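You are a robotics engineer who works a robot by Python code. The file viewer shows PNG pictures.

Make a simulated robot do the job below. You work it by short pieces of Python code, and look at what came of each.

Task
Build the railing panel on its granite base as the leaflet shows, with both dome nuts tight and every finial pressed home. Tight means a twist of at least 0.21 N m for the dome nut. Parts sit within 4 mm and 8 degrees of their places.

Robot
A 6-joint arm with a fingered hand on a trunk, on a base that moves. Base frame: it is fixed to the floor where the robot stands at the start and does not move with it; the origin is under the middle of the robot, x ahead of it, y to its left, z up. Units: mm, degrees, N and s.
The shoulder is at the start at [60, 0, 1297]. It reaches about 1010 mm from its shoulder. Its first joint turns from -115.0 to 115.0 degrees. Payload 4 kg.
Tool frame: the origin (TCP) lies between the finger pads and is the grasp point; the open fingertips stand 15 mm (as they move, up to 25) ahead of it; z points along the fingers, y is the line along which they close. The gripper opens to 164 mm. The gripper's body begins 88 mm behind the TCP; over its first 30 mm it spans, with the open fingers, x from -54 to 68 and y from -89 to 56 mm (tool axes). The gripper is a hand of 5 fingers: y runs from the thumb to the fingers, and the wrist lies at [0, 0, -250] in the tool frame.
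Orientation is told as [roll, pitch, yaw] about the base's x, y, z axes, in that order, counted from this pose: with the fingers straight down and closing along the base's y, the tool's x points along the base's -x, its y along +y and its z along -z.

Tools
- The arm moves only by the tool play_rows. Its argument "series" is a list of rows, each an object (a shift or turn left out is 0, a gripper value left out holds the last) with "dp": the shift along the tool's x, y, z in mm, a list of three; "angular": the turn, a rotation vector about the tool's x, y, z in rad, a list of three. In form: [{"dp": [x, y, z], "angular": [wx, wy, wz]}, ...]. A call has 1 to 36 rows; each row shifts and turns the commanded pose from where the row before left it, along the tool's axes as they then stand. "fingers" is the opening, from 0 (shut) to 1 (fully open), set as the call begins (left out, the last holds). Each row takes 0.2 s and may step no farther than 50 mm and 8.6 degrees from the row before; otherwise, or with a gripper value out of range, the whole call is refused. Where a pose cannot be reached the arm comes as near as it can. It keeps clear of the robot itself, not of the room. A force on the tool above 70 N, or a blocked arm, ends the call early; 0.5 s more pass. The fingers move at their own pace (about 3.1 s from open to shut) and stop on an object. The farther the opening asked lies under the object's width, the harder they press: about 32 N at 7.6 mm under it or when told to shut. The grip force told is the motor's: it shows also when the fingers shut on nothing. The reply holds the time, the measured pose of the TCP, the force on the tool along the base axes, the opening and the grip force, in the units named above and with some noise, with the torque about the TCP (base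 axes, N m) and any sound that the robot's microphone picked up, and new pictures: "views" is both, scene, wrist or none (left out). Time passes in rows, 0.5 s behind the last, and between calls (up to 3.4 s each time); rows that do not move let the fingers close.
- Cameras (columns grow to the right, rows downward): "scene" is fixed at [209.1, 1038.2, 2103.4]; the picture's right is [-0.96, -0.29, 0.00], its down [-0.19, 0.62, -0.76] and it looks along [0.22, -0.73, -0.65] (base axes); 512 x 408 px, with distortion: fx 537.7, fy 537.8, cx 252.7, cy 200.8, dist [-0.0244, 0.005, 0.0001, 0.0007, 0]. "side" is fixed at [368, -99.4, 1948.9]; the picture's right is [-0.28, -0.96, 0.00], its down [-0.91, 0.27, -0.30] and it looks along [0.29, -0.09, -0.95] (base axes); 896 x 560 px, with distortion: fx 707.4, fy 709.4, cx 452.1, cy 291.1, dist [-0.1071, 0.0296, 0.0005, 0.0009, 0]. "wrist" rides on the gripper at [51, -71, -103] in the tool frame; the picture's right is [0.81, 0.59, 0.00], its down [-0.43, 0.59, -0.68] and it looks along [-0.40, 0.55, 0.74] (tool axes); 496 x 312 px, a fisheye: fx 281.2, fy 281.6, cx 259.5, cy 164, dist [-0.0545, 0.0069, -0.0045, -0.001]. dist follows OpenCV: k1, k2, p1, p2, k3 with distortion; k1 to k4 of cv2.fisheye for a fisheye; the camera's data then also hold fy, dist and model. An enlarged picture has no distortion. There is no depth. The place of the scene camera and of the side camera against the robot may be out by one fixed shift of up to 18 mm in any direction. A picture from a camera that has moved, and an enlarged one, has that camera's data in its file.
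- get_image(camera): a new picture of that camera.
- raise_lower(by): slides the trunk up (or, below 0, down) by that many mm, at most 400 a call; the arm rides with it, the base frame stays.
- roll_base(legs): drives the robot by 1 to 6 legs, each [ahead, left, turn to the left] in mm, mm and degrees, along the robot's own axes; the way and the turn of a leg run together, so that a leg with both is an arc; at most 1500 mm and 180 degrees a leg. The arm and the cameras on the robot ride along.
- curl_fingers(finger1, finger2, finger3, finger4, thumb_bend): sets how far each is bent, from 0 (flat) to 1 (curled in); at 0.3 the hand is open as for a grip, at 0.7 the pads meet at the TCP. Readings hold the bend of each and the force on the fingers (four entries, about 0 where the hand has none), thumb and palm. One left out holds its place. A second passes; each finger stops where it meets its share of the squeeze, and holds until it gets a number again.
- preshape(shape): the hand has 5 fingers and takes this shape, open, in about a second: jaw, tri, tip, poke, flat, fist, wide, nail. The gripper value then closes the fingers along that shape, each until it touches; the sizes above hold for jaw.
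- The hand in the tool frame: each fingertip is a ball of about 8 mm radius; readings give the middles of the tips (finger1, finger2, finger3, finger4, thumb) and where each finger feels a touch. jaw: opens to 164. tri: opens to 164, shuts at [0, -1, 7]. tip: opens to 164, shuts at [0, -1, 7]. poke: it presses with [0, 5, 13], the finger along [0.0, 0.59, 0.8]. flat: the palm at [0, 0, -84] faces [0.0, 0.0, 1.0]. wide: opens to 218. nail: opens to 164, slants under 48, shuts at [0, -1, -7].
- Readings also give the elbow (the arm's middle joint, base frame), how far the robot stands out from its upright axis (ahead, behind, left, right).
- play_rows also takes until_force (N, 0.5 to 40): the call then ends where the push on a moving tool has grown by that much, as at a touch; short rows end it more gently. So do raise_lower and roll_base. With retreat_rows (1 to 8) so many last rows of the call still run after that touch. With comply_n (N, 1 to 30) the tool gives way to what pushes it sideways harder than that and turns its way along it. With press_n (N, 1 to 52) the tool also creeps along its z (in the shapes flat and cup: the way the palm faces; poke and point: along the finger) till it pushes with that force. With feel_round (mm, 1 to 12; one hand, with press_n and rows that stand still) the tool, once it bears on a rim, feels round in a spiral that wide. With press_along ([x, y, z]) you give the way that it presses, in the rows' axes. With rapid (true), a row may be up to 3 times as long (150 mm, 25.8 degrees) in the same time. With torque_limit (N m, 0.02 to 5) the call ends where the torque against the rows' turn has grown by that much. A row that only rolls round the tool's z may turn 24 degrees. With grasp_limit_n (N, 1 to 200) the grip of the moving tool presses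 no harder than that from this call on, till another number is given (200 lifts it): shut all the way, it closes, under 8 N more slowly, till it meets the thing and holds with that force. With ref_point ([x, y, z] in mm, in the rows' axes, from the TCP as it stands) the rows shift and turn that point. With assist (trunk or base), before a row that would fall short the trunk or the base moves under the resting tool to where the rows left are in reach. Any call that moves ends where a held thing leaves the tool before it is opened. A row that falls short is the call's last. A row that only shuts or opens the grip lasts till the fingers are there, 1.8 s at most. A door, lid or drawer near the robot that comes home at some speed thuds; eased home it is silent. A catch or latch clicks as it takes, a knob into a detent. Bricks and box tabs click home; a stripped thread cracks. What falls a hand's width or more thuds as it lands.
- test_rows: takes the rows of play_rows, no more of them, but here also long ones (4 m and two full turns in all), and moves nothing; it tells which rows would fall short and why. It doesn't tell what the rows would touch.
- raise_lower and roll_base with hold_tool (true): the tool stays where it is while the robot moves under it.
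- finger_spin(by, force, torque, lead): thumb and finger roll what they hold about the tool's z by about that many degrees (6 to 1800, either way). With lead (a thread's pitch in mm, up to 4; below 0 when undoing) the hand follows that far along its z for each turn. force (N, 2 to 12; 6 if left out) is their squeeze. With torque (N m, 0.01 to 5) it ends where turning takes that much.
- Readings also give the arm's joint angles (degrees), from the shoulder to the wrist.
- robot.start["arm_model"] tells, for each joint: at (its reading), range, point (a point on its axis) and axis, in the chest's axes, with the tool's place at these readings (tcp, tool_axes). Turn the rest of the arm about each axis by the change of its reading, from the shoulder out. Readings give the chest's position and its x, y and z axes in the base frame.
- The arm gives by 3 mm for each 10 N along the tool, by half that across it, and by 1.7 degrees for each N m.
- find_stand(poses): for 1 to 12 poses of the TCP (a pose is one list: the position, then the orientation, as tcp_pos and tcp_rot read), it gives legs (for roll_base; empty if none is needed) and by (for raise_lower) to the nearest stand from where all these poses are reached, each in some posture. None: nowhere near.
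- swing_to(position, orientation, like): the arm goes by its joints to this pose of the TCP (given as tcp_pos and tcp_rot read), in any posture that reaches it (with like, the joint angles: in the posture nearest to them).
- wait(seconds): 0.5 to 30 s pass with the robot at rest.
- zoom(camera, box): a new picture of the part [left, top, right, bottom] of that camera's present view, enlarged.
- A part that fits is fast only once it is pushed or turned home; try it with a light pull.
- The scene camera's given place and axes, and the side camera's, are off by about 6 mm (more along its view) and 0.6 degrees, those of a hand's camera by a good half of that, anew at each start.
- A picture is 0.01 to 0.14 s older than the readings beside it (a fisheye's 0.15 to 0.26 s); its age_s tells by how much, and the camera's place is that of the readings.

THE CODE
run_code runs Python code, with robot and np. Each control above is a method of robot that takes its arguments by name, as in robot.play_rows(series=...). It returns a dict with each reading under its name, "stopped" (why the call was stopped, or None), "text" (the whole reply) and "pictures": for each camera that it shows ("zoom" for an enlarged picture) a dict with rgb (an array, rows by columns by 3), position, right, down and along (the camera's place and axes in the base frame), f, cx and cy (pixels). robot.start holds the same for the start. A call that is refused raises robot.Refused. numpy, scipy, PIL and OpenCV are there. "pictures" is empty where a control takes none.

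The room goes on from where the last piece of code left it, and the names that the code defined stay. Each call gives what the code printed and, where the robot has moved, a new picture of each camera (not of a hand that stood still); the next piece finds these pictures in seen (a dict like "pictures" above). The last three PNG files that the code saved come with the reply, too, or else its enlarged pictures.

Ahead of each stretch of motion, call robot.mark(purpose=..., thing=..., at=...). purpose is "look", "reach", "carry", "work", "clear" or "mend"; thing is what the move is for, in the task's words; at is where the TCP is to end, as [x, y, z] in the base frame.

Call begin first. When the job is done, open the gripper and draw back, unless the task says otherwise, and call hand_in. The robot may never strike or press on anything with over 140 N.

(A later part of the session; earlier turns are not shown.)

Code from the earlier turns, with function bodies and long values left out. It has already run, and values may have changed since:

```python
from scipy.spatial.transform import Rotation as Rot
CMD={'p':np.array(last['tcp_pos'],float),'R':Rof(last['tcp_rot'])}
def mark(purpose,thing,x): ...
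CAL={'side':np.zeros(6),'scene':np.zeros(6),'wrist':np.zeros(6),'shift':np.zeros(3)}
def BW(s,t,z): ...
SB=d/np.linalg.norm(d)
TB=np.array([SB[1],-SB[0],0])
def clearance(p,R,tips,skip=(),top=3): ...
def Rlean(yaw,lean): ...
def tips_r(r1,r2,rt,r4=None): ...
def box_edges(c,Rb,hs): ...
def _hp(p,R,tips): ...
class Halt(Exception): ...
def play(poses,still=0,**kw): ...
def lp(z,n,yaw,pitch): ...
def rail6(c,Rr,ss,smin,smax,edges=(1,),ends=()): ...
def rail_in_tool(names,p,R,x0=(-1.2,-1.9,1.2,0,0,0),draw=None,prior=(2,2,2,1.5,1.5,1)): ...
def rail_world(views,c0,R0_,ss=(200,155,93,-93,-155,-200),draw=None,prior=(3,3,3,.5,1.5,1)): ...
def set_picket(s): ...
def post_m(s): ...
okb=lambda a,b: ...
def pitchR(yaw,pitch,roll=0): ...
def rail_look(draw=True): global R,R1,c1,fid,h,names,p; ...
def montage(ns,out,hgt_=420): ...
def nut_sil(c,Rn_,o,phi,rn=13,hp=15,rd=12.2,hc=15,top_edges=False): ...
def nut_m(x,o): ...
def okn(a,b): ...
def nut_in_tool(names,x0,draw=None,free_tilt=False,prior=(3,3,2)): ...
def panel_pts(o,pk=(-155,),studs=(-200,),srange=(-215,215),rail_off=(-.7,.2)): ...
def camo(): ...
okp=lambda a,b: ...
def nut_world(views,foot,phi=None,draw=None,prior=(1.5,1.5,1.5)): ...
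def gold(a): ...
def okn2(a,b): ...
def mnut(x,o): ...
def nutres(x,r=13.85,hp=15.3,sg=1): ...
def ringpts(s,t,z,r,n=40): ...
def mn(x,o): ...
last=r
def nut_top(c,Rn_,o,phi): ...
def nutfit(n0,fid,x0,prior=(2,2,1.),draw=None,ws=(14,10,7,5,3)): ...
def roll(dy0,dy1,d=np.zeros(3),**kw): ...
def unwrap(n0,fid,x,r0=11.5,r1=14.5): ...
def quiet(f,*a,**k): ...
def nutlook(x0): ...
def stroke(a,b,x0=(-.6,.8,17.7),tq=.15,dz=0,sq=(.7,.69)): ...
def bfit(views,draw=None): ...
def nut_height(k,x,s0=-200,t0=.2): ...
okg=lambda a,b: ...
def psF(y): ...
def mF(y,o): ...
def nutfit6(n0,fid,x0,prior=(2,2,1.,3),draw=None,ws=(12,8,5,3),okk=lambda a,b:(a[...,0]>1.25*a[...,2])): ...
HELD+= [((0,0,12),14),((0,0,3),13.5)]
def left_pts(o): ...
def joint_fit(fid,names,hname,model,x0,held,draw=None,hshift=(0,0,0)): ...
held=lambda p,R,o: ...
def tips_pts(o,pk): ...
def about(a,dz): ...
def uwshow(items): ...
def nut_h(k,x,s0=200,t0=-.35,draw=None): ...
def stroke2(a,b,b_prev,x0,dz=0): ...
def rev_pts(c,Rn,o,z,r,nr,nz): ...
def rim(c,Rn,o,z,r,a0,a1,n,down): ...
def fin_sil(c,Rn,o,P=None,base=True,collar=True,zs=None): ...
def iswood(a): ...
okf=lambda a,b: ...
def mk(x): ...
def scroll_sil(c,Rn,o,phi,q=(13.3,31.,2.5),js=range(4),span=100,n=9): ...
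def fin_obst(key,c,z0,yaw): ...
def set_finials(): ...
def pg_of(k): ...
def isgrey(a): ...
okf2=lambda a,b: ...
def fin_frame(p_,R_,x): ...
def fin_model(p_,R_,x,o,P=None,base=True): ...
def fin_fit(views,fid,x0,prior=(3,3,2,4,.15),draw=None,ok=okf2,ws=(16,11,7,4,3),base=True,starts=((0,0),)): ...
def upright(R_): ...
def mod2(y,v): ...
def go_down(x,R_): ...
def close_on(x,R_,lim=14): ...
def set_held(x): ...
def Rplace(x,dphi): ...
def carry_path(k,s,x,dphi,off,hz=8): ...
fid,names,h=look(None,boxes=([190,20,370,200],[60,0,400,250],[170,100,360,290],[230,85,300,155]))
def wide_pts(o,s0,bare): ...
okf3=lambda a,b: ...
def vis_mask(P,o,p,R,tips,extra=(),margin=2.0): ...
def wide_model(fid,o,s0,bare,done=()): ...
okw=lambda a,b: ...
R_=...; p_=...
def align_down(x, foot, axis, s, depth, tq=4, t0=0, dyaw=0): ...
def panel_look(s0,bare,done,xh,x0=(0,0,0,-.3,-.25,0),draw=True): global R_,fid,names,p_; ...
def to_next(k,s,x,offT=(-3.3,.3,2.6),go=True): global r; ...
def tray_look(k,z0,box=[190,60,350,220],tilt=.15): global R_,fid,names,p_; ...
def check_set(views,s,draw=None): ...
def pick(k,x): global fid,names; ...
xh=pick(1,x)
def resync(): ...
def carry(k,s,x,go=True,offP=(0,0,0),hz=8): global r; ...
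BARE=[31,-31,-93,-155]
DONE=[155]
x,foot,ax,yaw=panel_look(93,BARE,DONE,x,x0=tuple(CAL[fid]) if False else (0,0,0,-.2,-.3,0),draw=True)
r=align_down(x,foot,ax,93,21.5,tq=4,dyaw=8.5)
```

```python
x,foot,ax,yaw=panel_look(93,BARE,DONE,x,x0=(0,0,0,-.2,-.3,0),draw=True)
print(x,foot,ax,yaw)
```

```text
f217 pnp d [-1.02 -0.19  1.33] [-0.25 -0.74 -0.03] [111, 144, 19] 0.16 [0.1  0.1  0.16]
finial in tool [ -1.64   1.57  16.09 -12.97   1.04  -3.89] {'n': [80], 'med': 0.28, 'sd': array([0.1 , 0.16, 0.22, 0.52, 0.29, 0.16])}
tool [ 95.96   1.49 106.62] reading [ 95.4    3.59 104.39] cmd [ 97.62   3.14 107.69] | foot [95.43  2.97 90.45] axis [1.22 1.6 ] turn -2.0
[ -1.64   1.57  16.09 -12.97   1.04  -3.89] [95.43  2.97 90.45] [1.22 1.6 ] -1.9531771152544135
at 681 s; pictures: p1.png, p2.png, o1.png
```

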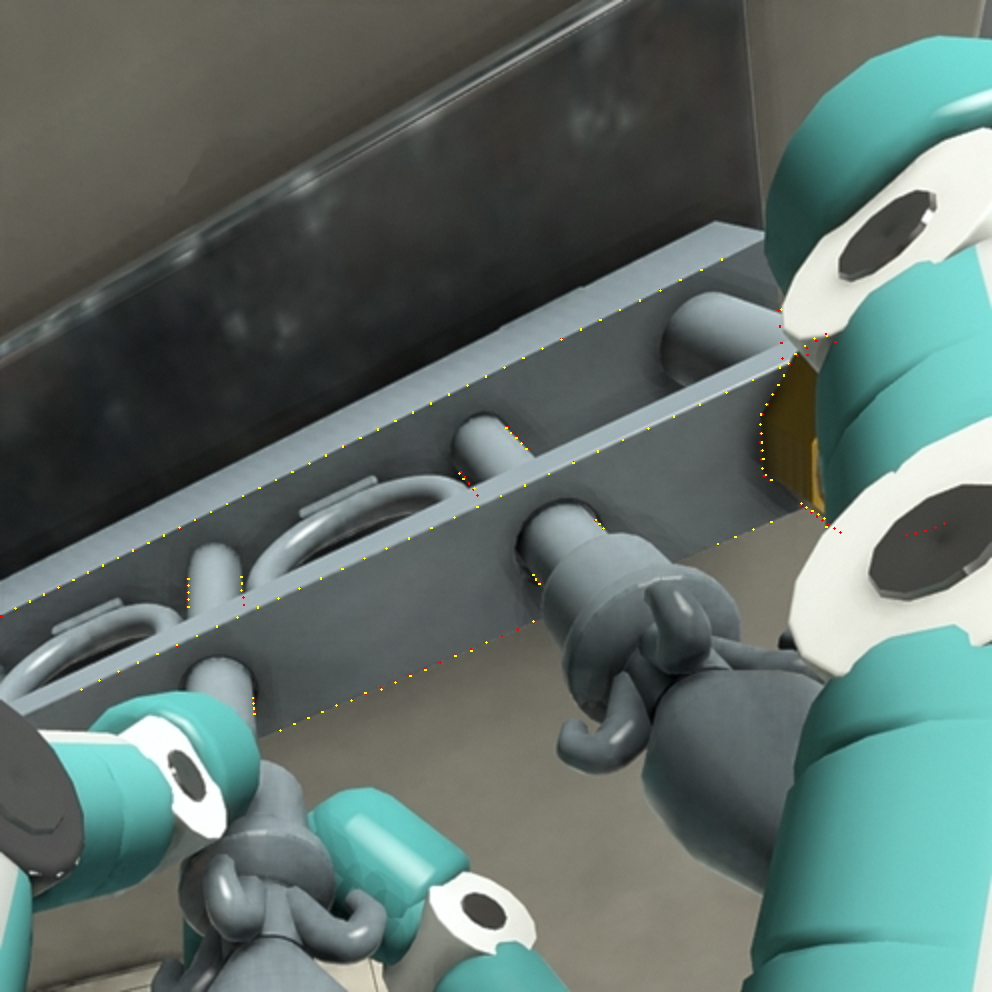

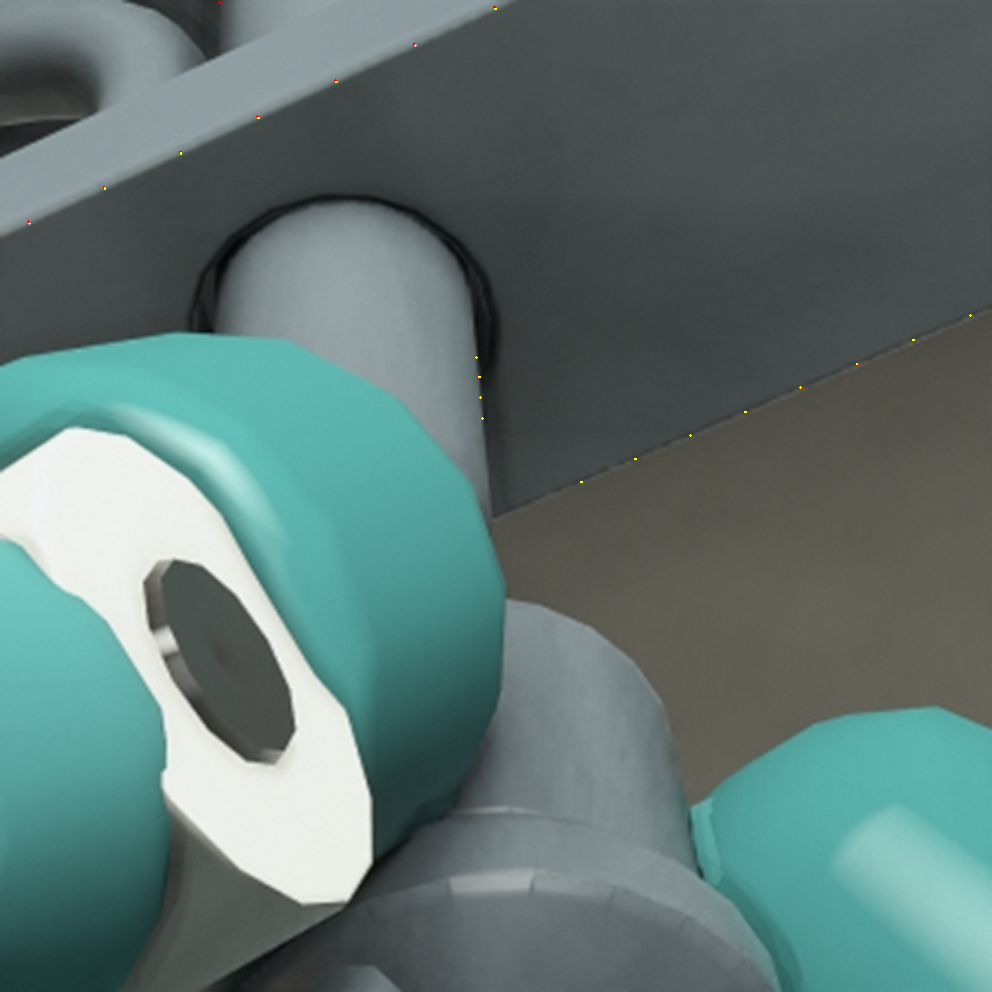

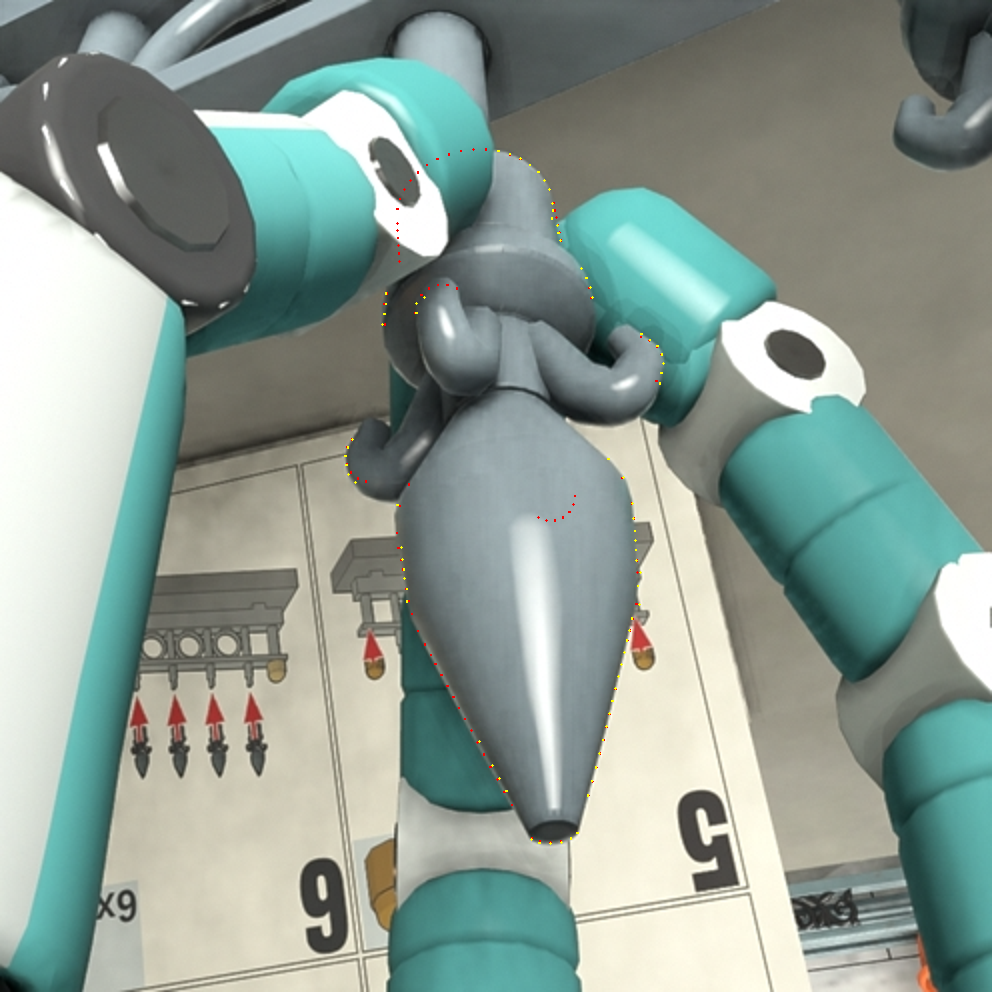

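```python
def centre(x,foot,axis,s,zf,t0=0,dyaw=0,lift=0,gain=1.):
    sg=np.sign(np.cross(SB,TB)[2])
    Rc=Rot.from_rotvec(np.radians(axis[1])*SB*sg-np.radians(axis[0])*TB*sg+np.radians(dyaw)*np.array([0,0,1.])).as_matrix()
    p0=CMD['p'].copy(); R0_=CMD['R'].copy(); R1=Rc@R0_; lat=((s-foot[0])*SB+(t0-foot[1])*TB)*gain+(R0_-R1)@x[:3]
    dz=zf-foot[2]; rv=Rot.from_matrix(R0_.T@R1).as_rotvec()
    ps=[(p0+[0,0,lift],R0_)] if lift else []
    for f_ in (.5,1): ps.append((p0+lat*f_+[0,0,lift+(dz-lift)*f_],R0_@Rot.from_rotvec(rv*f_).as_matrix()))
    return play(ps)
mark('mend','finial',BW(93,0,108))
r=centre(x,foot,ax*.8,93,92.5,lift=2,dyaw=1)
x,foot,ax,yaw=panel_look(93,BARE,DONE,x,x0=(0,0,0,-.25,-.7,0),draw=True)
print(x,foot,ax,yaw)
```

```text
t 681.5 stop None | nuz [ 649.25  404.07 1023.5 ] rot [-0.1, 4.2, -87.8] F [ 0.49 -0.46 -0.4 ] M [0.0, 0.01, -0.03] w 11.6 grip 15.6 [0.1, 10.5, 9.1, 0.0, 15.3, 0.0]
    ['touch: [-, [4.8, 8.6, 6.1], [-6.2, 6.5, 6.3], -, [0.9, -7.9, 5.7]]', "joints allow a turn about the tool's z of: [140.0, -200.0]"]
    cmd [ 650.75  406.82 1026.72] meas-cmd [-1.51 -2.75 -3.22]
f218 pnp d [0.17 0.14 0.79] [-0.66 -0.66 -0.14] [118, 153, 25] 0.15 [0.1  0.08 0.15]
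finial in tool [ -1.5    1.53  16.39 -12.49   0.46  -2.79] {'n': [81], 'med': 0.26, 'sd': array([0.09, 0.17, 0.2 , 0.49, 0.3 , 0.17])}
tool [ 92.83  -1.97 108.14] reading [ 92.46  -2.19 106.49] cmd [ 94.88  -0.2  109.71] | foot [92.7  -0.22 91.7 ] axis [-0.72  0.08] turn -0.5
[ -1.5    1.53  16.39 -12.49   0.46  -2.79] [92.7  -0.22 91.7 ] [-0.72  0.08] -0.5461476353703544
at 682 s; pictures: scene, wrist, side, p1.png, p2.png, o1.png
```

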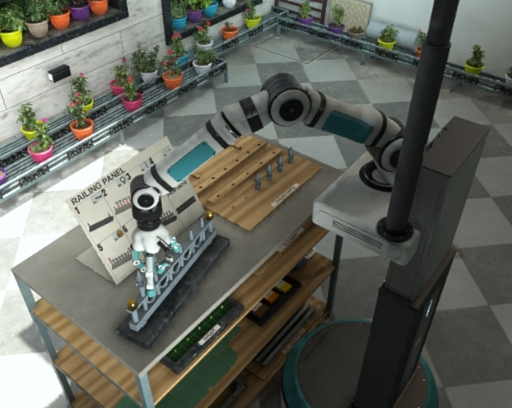

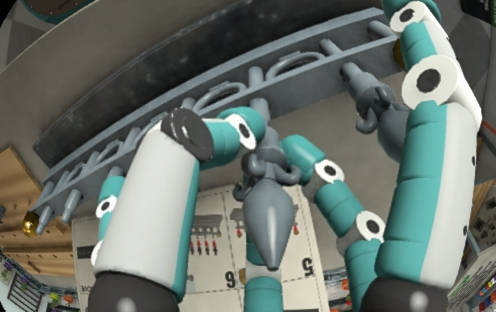

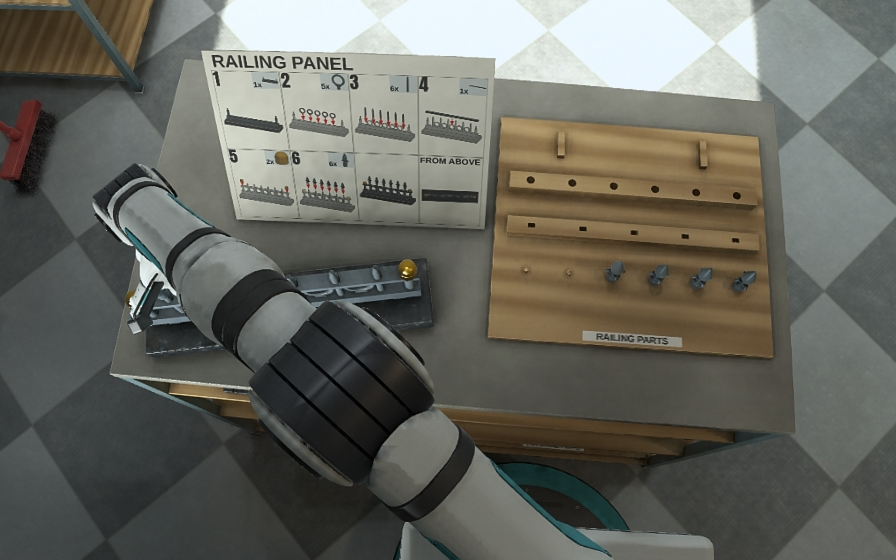

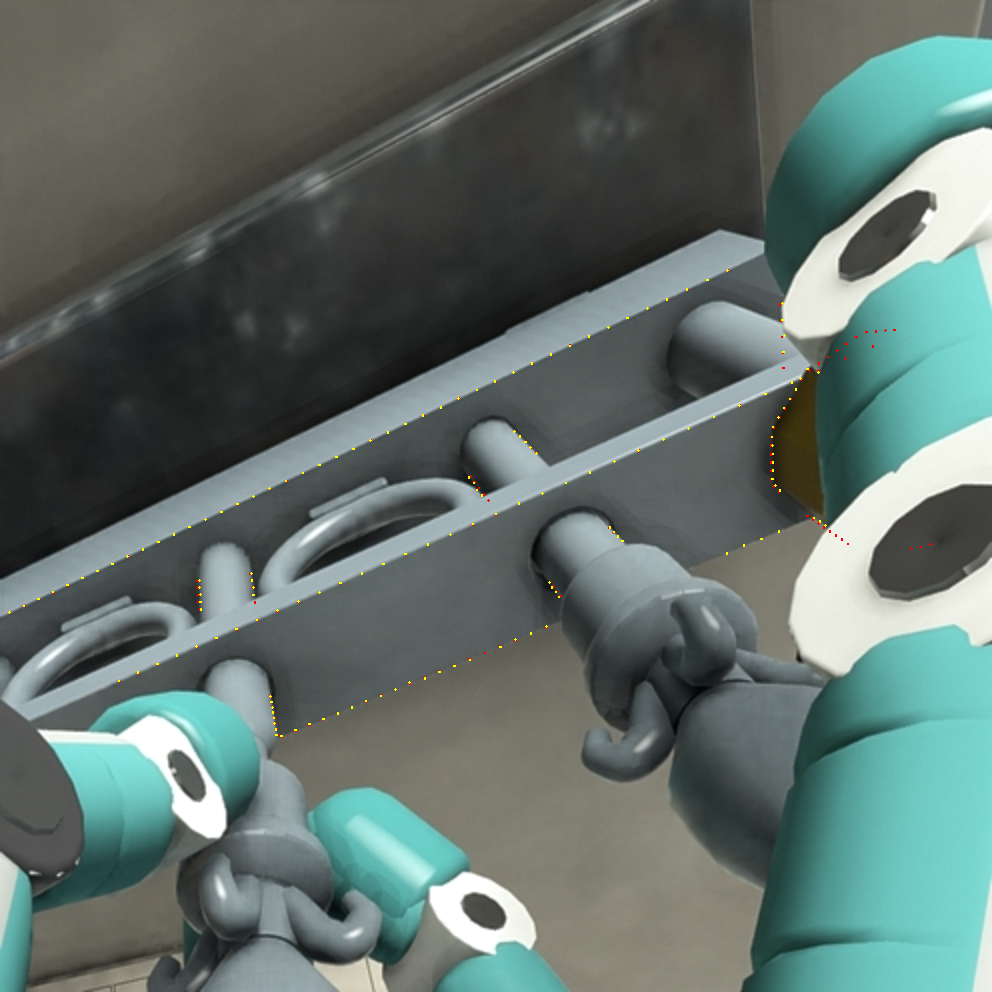

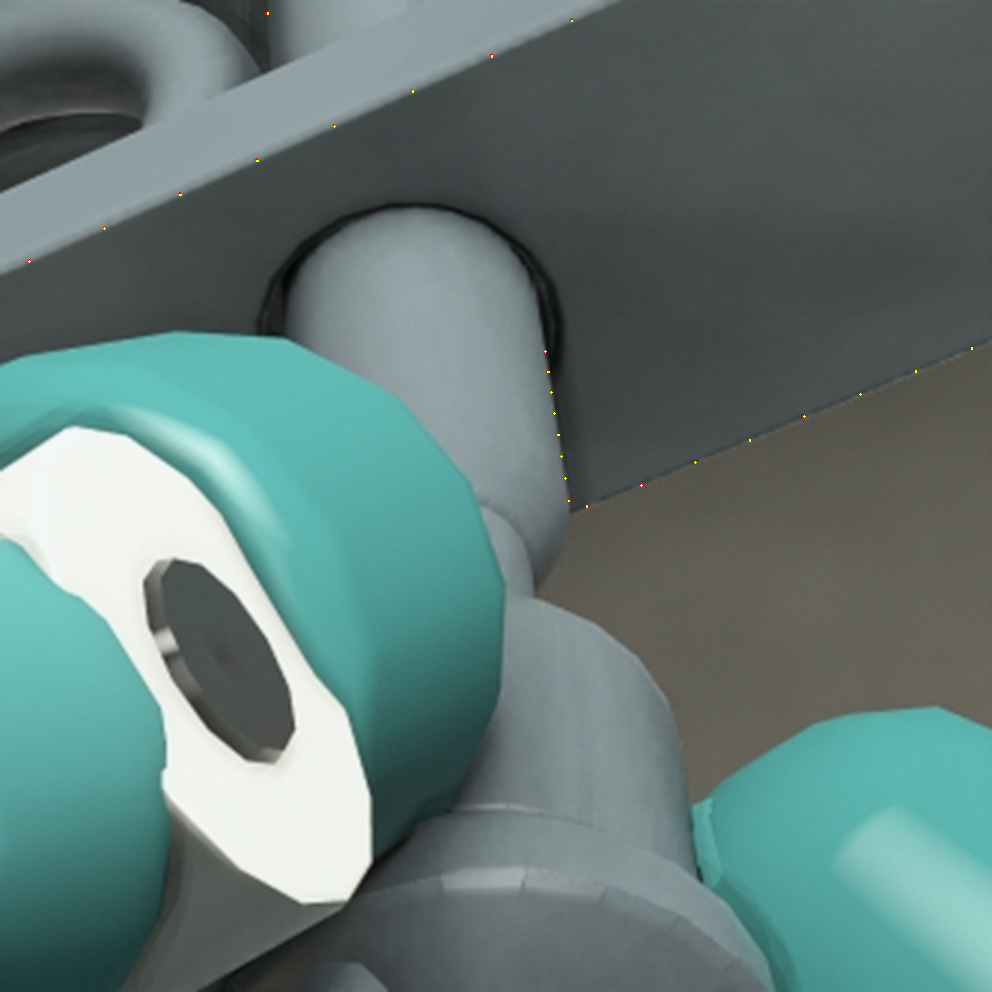

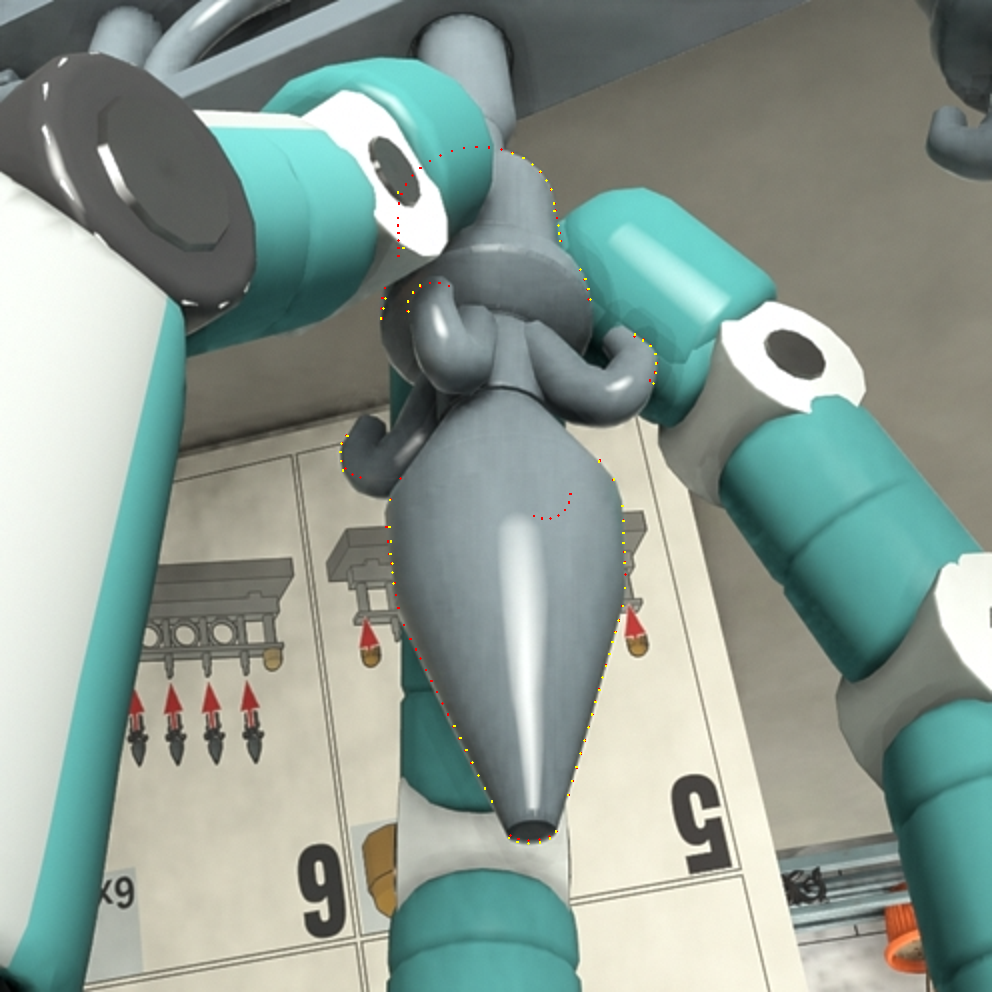

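```python
mark('work','finial',BW(93,0,94))
r=align_down(x,foot,np.zeros(2),93,19,tq=6)
print([l for l in r['text'].split('\n') if 'heard' in l or 'sound' in l])
x,foot,ax,yaw=panel_look(93,BARE,DONE,x,x0=(0,0,0,-.5,-.7,0),draw=True)
print(x,foot,ax,yaw)
```

```text
t 683.9 stop stopped in row 9: the force on the tool changed by as much as was asked; the commanded pose now lies on the row's line, as far along as the tool got | nuz [ 652.99  403.77 1010.7 ] rot [-0.1, 4.2, -87.8] F [-0.21 -0.29  0.8 ] M [0.0, 0.01, 0.0] w 12.0 grip 15.8 [0.0, 11.0, 10.1, 0.0, 15.3, 0.0]
    ['touch: [-, [4.6, 8.6, 6.8], [-4.9, 9.2, 5.5], -, [1.4, -7.8, 6.4]]', "joints allow a turn about the tool's z of: [140.0, -200.0]", 'heard: snap', "stopped in row 9: the force on the tool changed by as much as was asked; the commanded pose now lies on the row's line, as far along as the tool got"]
    cmd [ 652.99  403.77 1010.7 ] meas-cmd [0. 0. 0.]
['heard: snap']
f219 pnp d [-1.16  0.18  1.15] [-0.43 -0.78 -0.17] [113, 135, 28] 0.15 [0.09 0.06 0.13]
finial in tool [ -1.33   1.59  16.06 -12.39   1.16  -3.58] {'n': [81], 'med': 0.27, 'sd': array([0.1 , 0.18, 0.19, 0.52, 0.34, 0.18])}
tool [92.51 -0.57 94.88] reading [91.47  1.44 93.69] cmd [93.89  3.43 96.91] | foot [92.59  1.23 78.79] axis [0.01 0.52] turn -0.4
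[ -1.33   1.59  16.06 -12.39   1.16  -3.58] [92.59  1.23 78.79] [0.01 0.52] -0.4230714343907111
at 684 s; pictures: scene, wrist, side, p1.png, p2.png, o1.png
```

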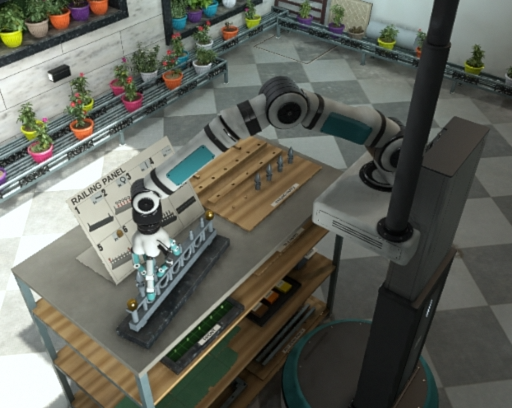

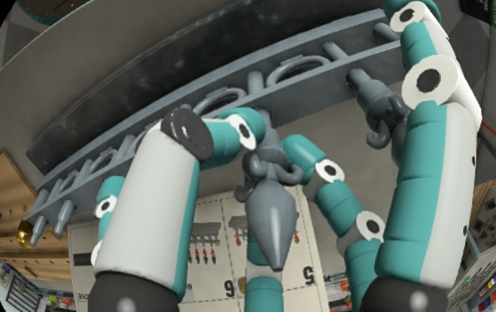

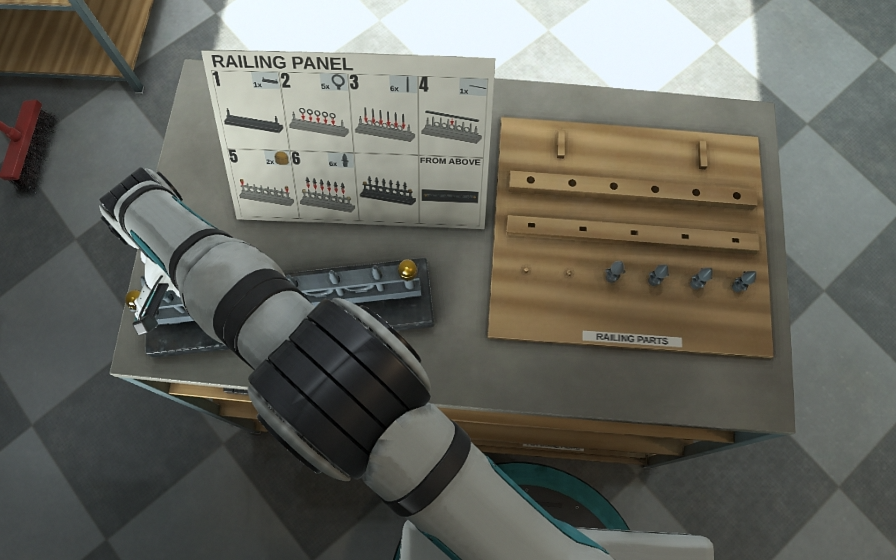

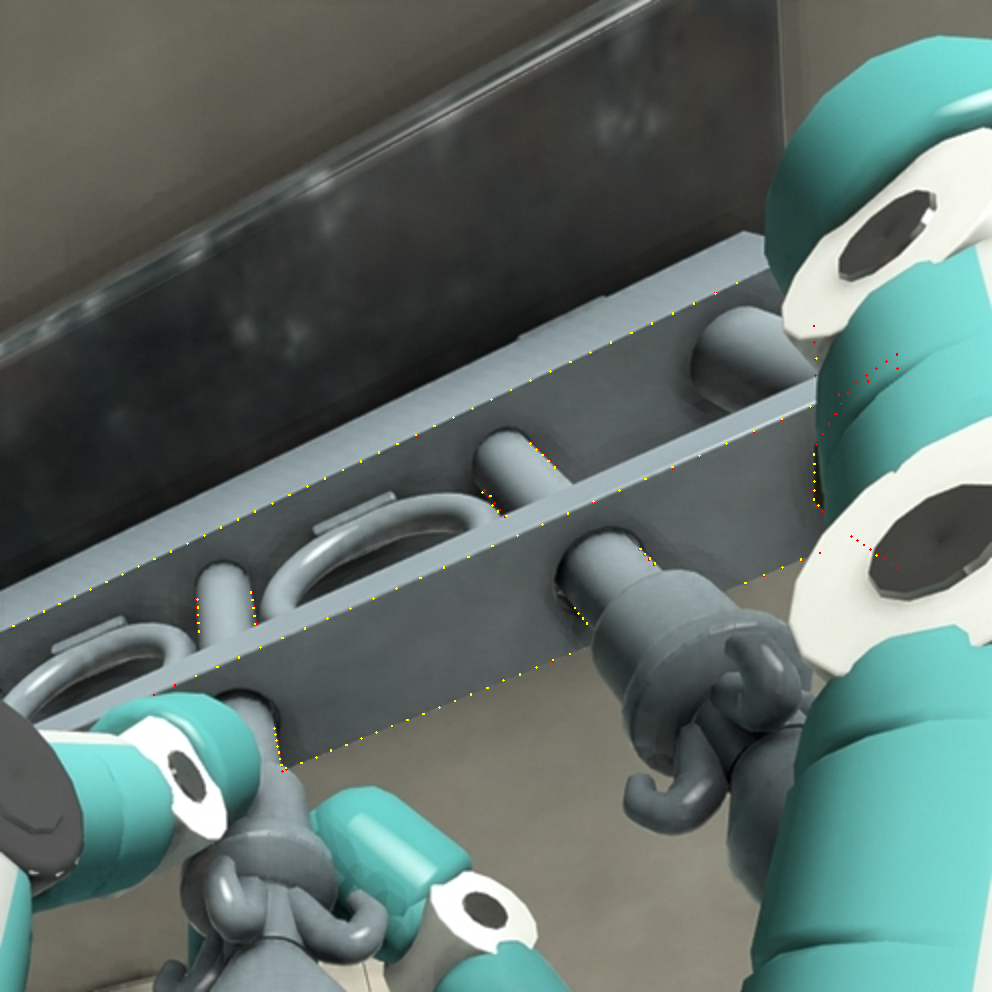

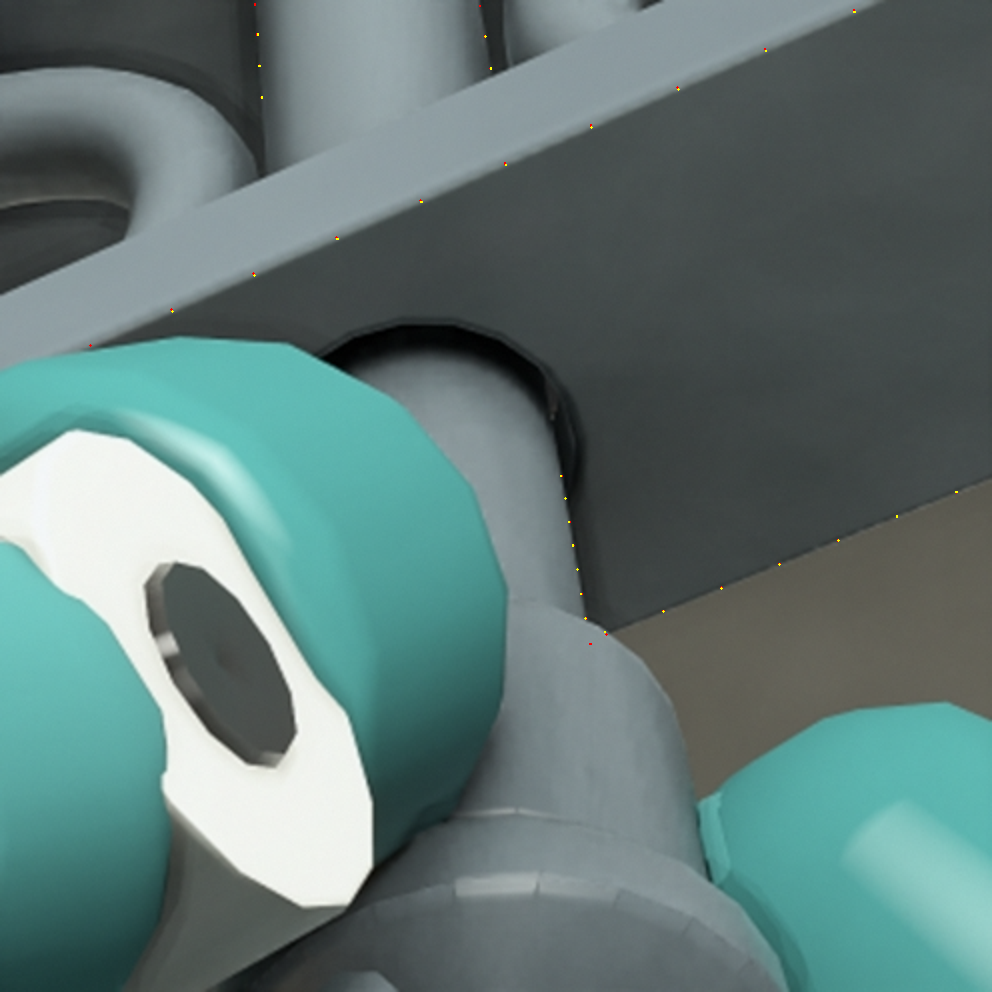

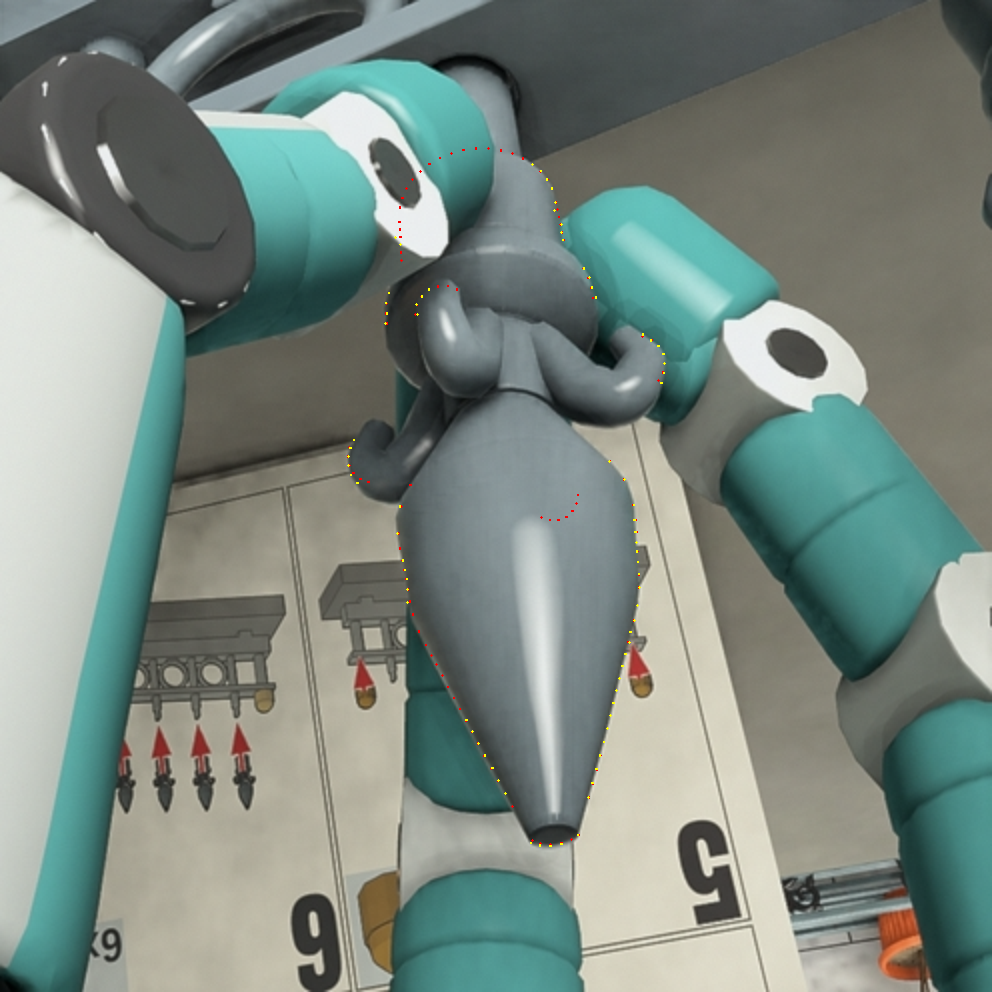

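```python
def pull(s,up=4.5):
    global r
    mark('work','finial',BW(s,0,98))
    p0=CMD['p'].copy(); r=play([(p0+[0,0,up*f],CMD['R']) for f in (.5,1)],still=3)
    print([l for l in r['text'].split('\n') if 'force' in l or 'heard' in l])
pull(93)
x,foot,ax,yaw=panel_look(93,BARE,DONE,x,x0=(0,0,0,-.5,-.7,0),draw=True)
print(x,foot,ax,yaw)
```

```text
t 685.4 stop None | nuz [ 652.76  402.4  1014.8 ] rot [-0.2, 4.2, -87.8] F [ 0.33  0.55 -2.1 ] M [0.03, -0.01, 0.03] w 10.9 grip 15.7 [0.1, 10.7, 9.4, 0.1, 14.5, 0.0]
    ['mean force: [0.03, 0.05, -1.46]', 'touch: [-, [4.6, 9.1, 6.9], [-4.6, 7.7, 6.6], -, [1.1, -8.4, 6.8]]', "joints allow a turn about the tool's z of: [140.0, -200.0]"]
    cmd [ 654.5   406.51 1018.42] meas-cmd [-1.74 -4.12 -3.62]
['wrist_force: [0.5, 0.4, -2.1]', 'mean force: [0.03, 0.05, -1.46]', 'finger_force: 15.7', 'finger forces: [0.1, 10.7, 9.4, 0.1, 14.5, 0.0]']
f220 pnp d [-0.94  0.71  0.37] [-0.66 -0.78 -0.26] [115, 140, 28] 0.17 [0.1  0.07 0.14]
finial in tool [ -1.52   1.77  16.94 -13.81   1.03  -3.17] {'n': [84], 'med': 0.27, 'sd': array([0.1 , 0.2 , 0.21, 0.56, 0.33, 0.18])}
tool [92.57 -0.68 98.77] reading [90.17  0.95 97.79] cmd [ 93.89   3.43 101.41] | foot [92.49  1.3  81.79] axis [-0.24  0.56] turn -1.9
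[ -1.52   1.77  16.94 -13.81   1.03  -3.17] [92.49  1.3  81.79] [-0.24  0.56] -1.908333299296512
at 685 s; pictures: scene, wrist, side, p1.png, p2.png, o1.png
```

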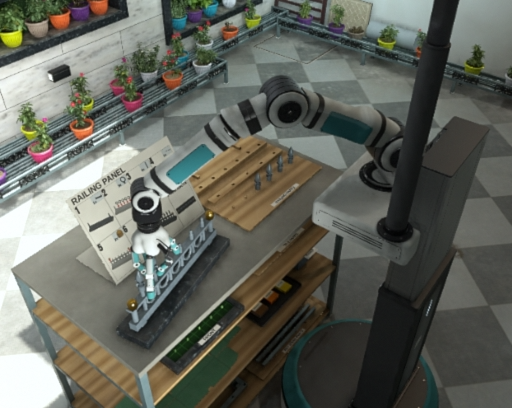

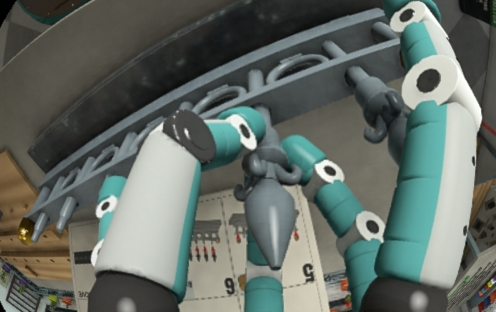

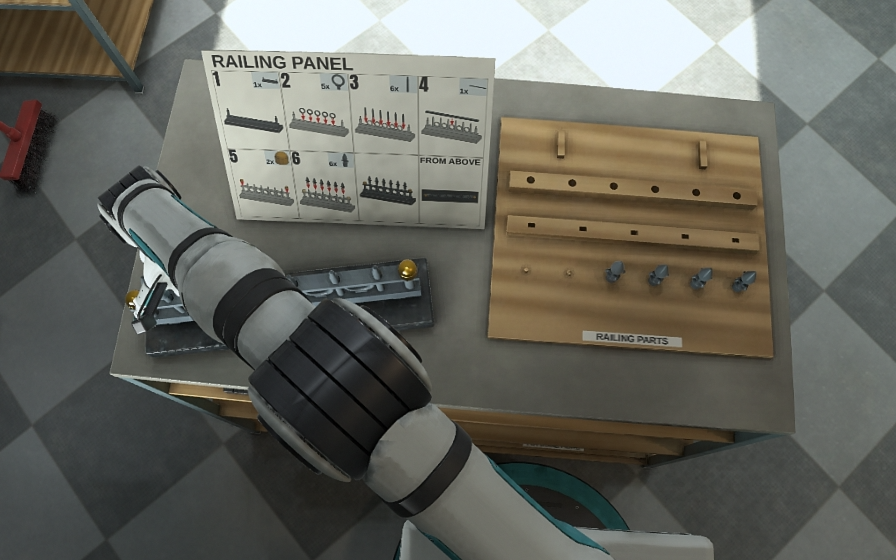

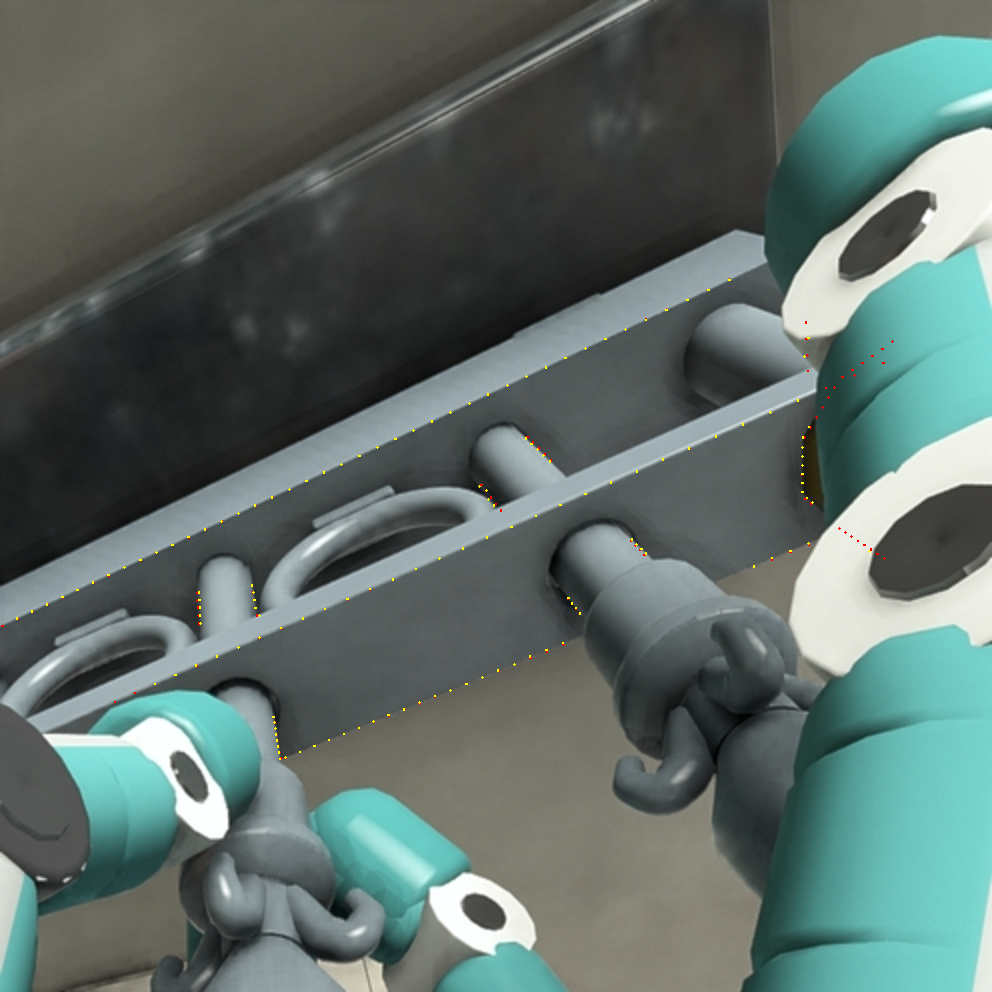

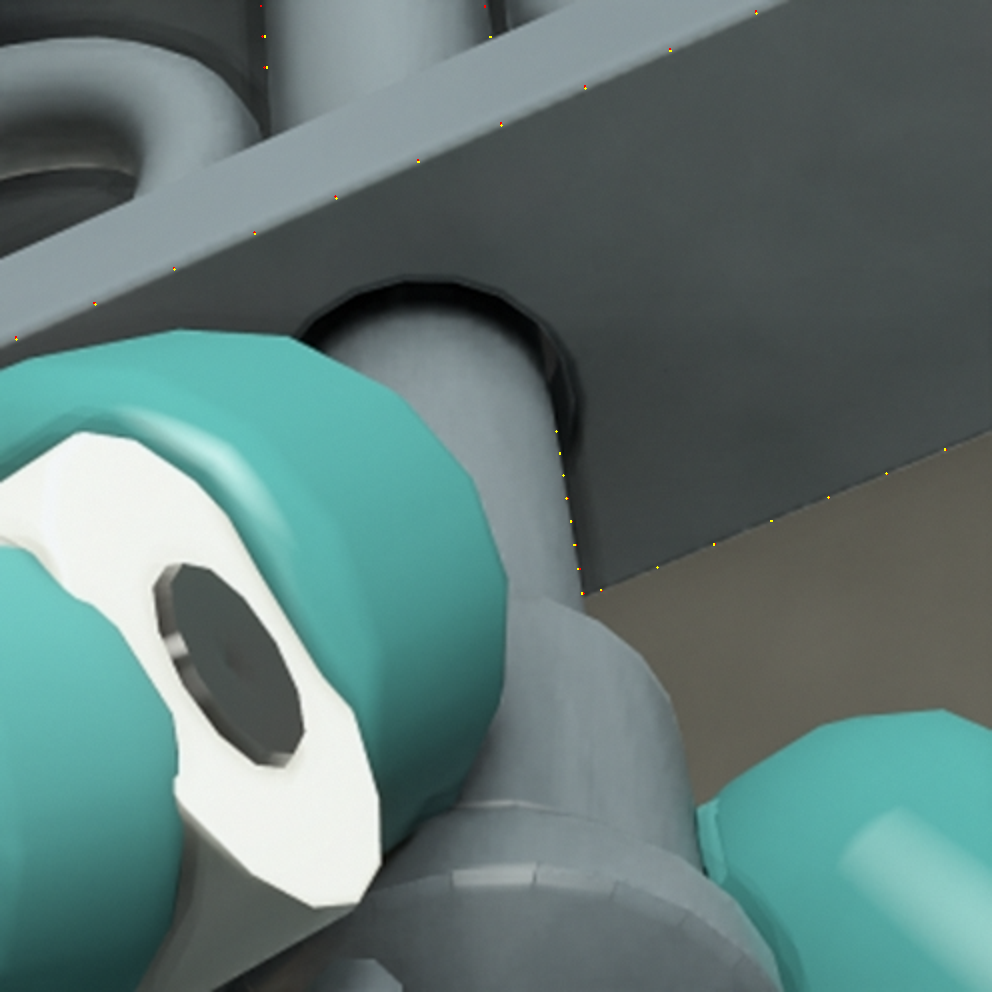

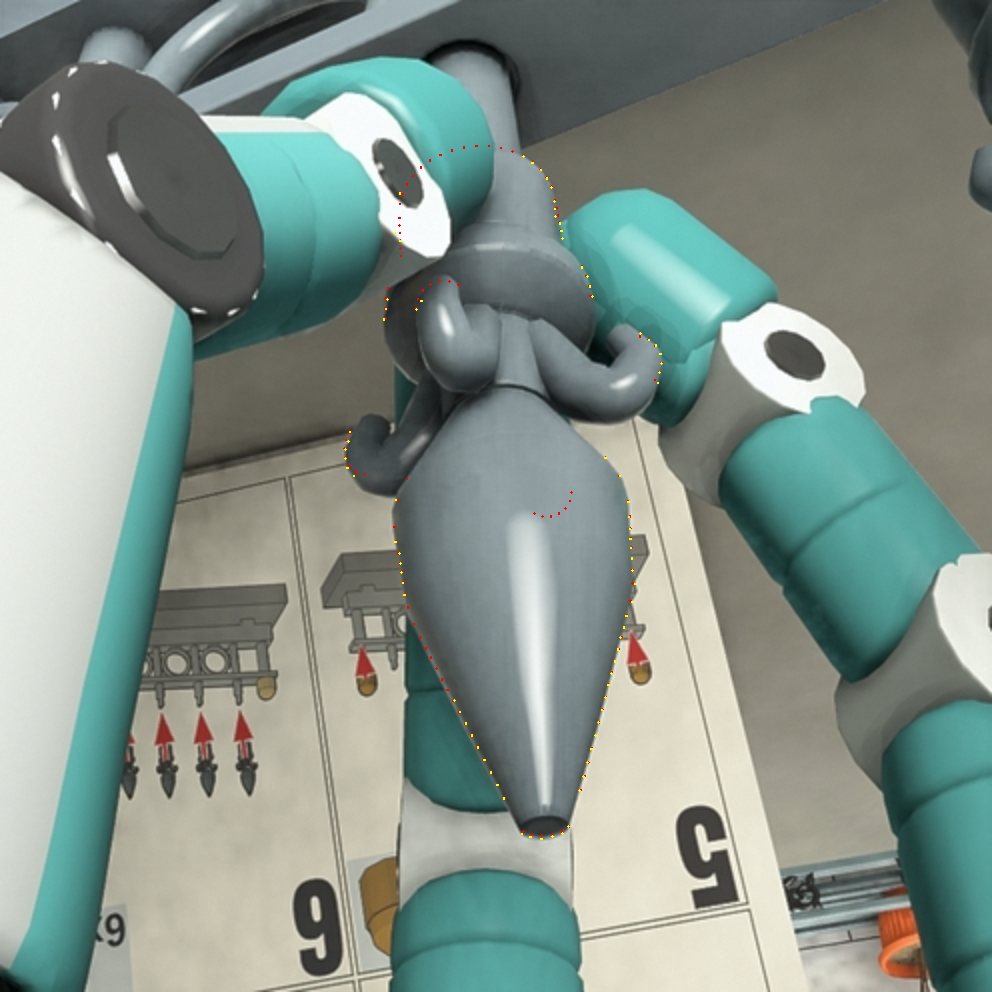

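```python
def seat(x,foot,s,dyaw=0,extra=2.5,ax=(0,0)):
    global r
    mark('work','finial',BW(s,0,94))
    sg=np.sign(np.cross(SB,TB)[2])
    Rc=Rot.from_rotvec(np.radians(ax[1])*SB*sg-np.radians(ax[0])*TB*sg+np.radians(dyaw)*np.array([0,0,1.])).as_matrix()
    p0=CMD['p'].copy(); R0_=CMD['R'].copy(); R1=Rc@R0_; lat=((s-foot[0])*SB-foot[1]*TB)*.7+(R0_-R1)@x[:3]; dz=foot[2]-77.7+extra; rv=Rot.from_matrix(R0_.T@R1).as_rotvec()
    r=play([(p0+lat*g-[0,0,dz*f],R0_@Rot.from_rotvec(rv*g).as_matrix()) for f,g in ((.3,.6),(.7,1),(1,1))],still=2)
    print([l for l in r['text'].split('\n') if 'mean' in l or 'heard' in l])
seat(x,foot,93,dyaw=1.2)
x,foot,ax,yaw=panel_look(93,BARE,DONE,x,x0=(0,0,0,-.5,-.7,0),draw=False)
print(x,foot,ax,yaw)
to_next(2,93,x,offT=(-2,-1,1.5),go=False)
```

```text
t 686.9 stop None | nuz [ 652.93  403.64 1009.6 ] rot [-0.3, 4.1, -86.5] F [-0.07 -0.67  2.7 ] M [0.02, 0.0, 0.04] w 12.0 grip 16.4 [0.0, 12.1, 10.1, 0.1, 15.7, 0.1]
    ['mean force: [-0.08, 0.16, 3.52]', 'touch: [-, [4.0, 8.4, 6.9], [-6.2, 8.2, 5.3], -, [1.0, -8.0, 5.7]]', "joints allow a turn about the tool's z of: [140.0, -190.0]"]
    cmd [ 653.55  406.66 1011.83] meas-cmd [-0.62 -3.02 -2.23]
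['mean force: [-0.08, 0.16, 3.52]']
f221 pnp d [-1.99  0.72  1.2 ] [-0.43 -0.7  -0.2 ] [114, 137, 28] 0.17 [0.1  0.07 0.13]
finial in tool [ -1.69   1.55  16.01 -14.59   0.74  -3.47] {'n': [80], 'med': 0.31, 'sd': array([0.12, 0.22, 0.22, 0.62, 0.38, 0.21])}
tool [93.05 -1.35 94.51] reading [91.36  1.35 92.59] cmd [94.21  2.52 94.83] | foot [92.77  0.42 78.43] axis [-0.07  0.37] turn -1.4
[ -1.69   1.55  16.01 -14.59   0.74  -3.47] [92.77  0.42 78.43] [-0.07  0.37] -1.3635814320370911
[(4, 'set-31', 4.0), (5, 'top2s2', 6.4), (6, 'top2s0', 8.1), (7, 'top2c', 11.5), (8, 'top2c', 15.1), (9, 'set31', 51.3), (10, 'set-31', 47.8), (11, 'set-93', 44.2), (12, 'set-155', 39.8), (13, 'set-155', 36.9), (14, 'nutR', 35.4), (15, 'nutR', 49.6), (16, 'nutR', 45.3), (17, 'nutR', 48.6), (18, 'nutR', 75.2), (19, 'fin3d', 81.5), (20, 'fin3d', 57.6), (21, 'fin3d', 41.2), (22, 'fin3d', 21.4), (23, 'fin3c', 13.4), (24, 'fin3a', 9.3), (25, 'fin3a', 9.2)]
at 687 s; pictures: scene, wrist, side, w221_1.png, w221_2.png, w221_3.png
```

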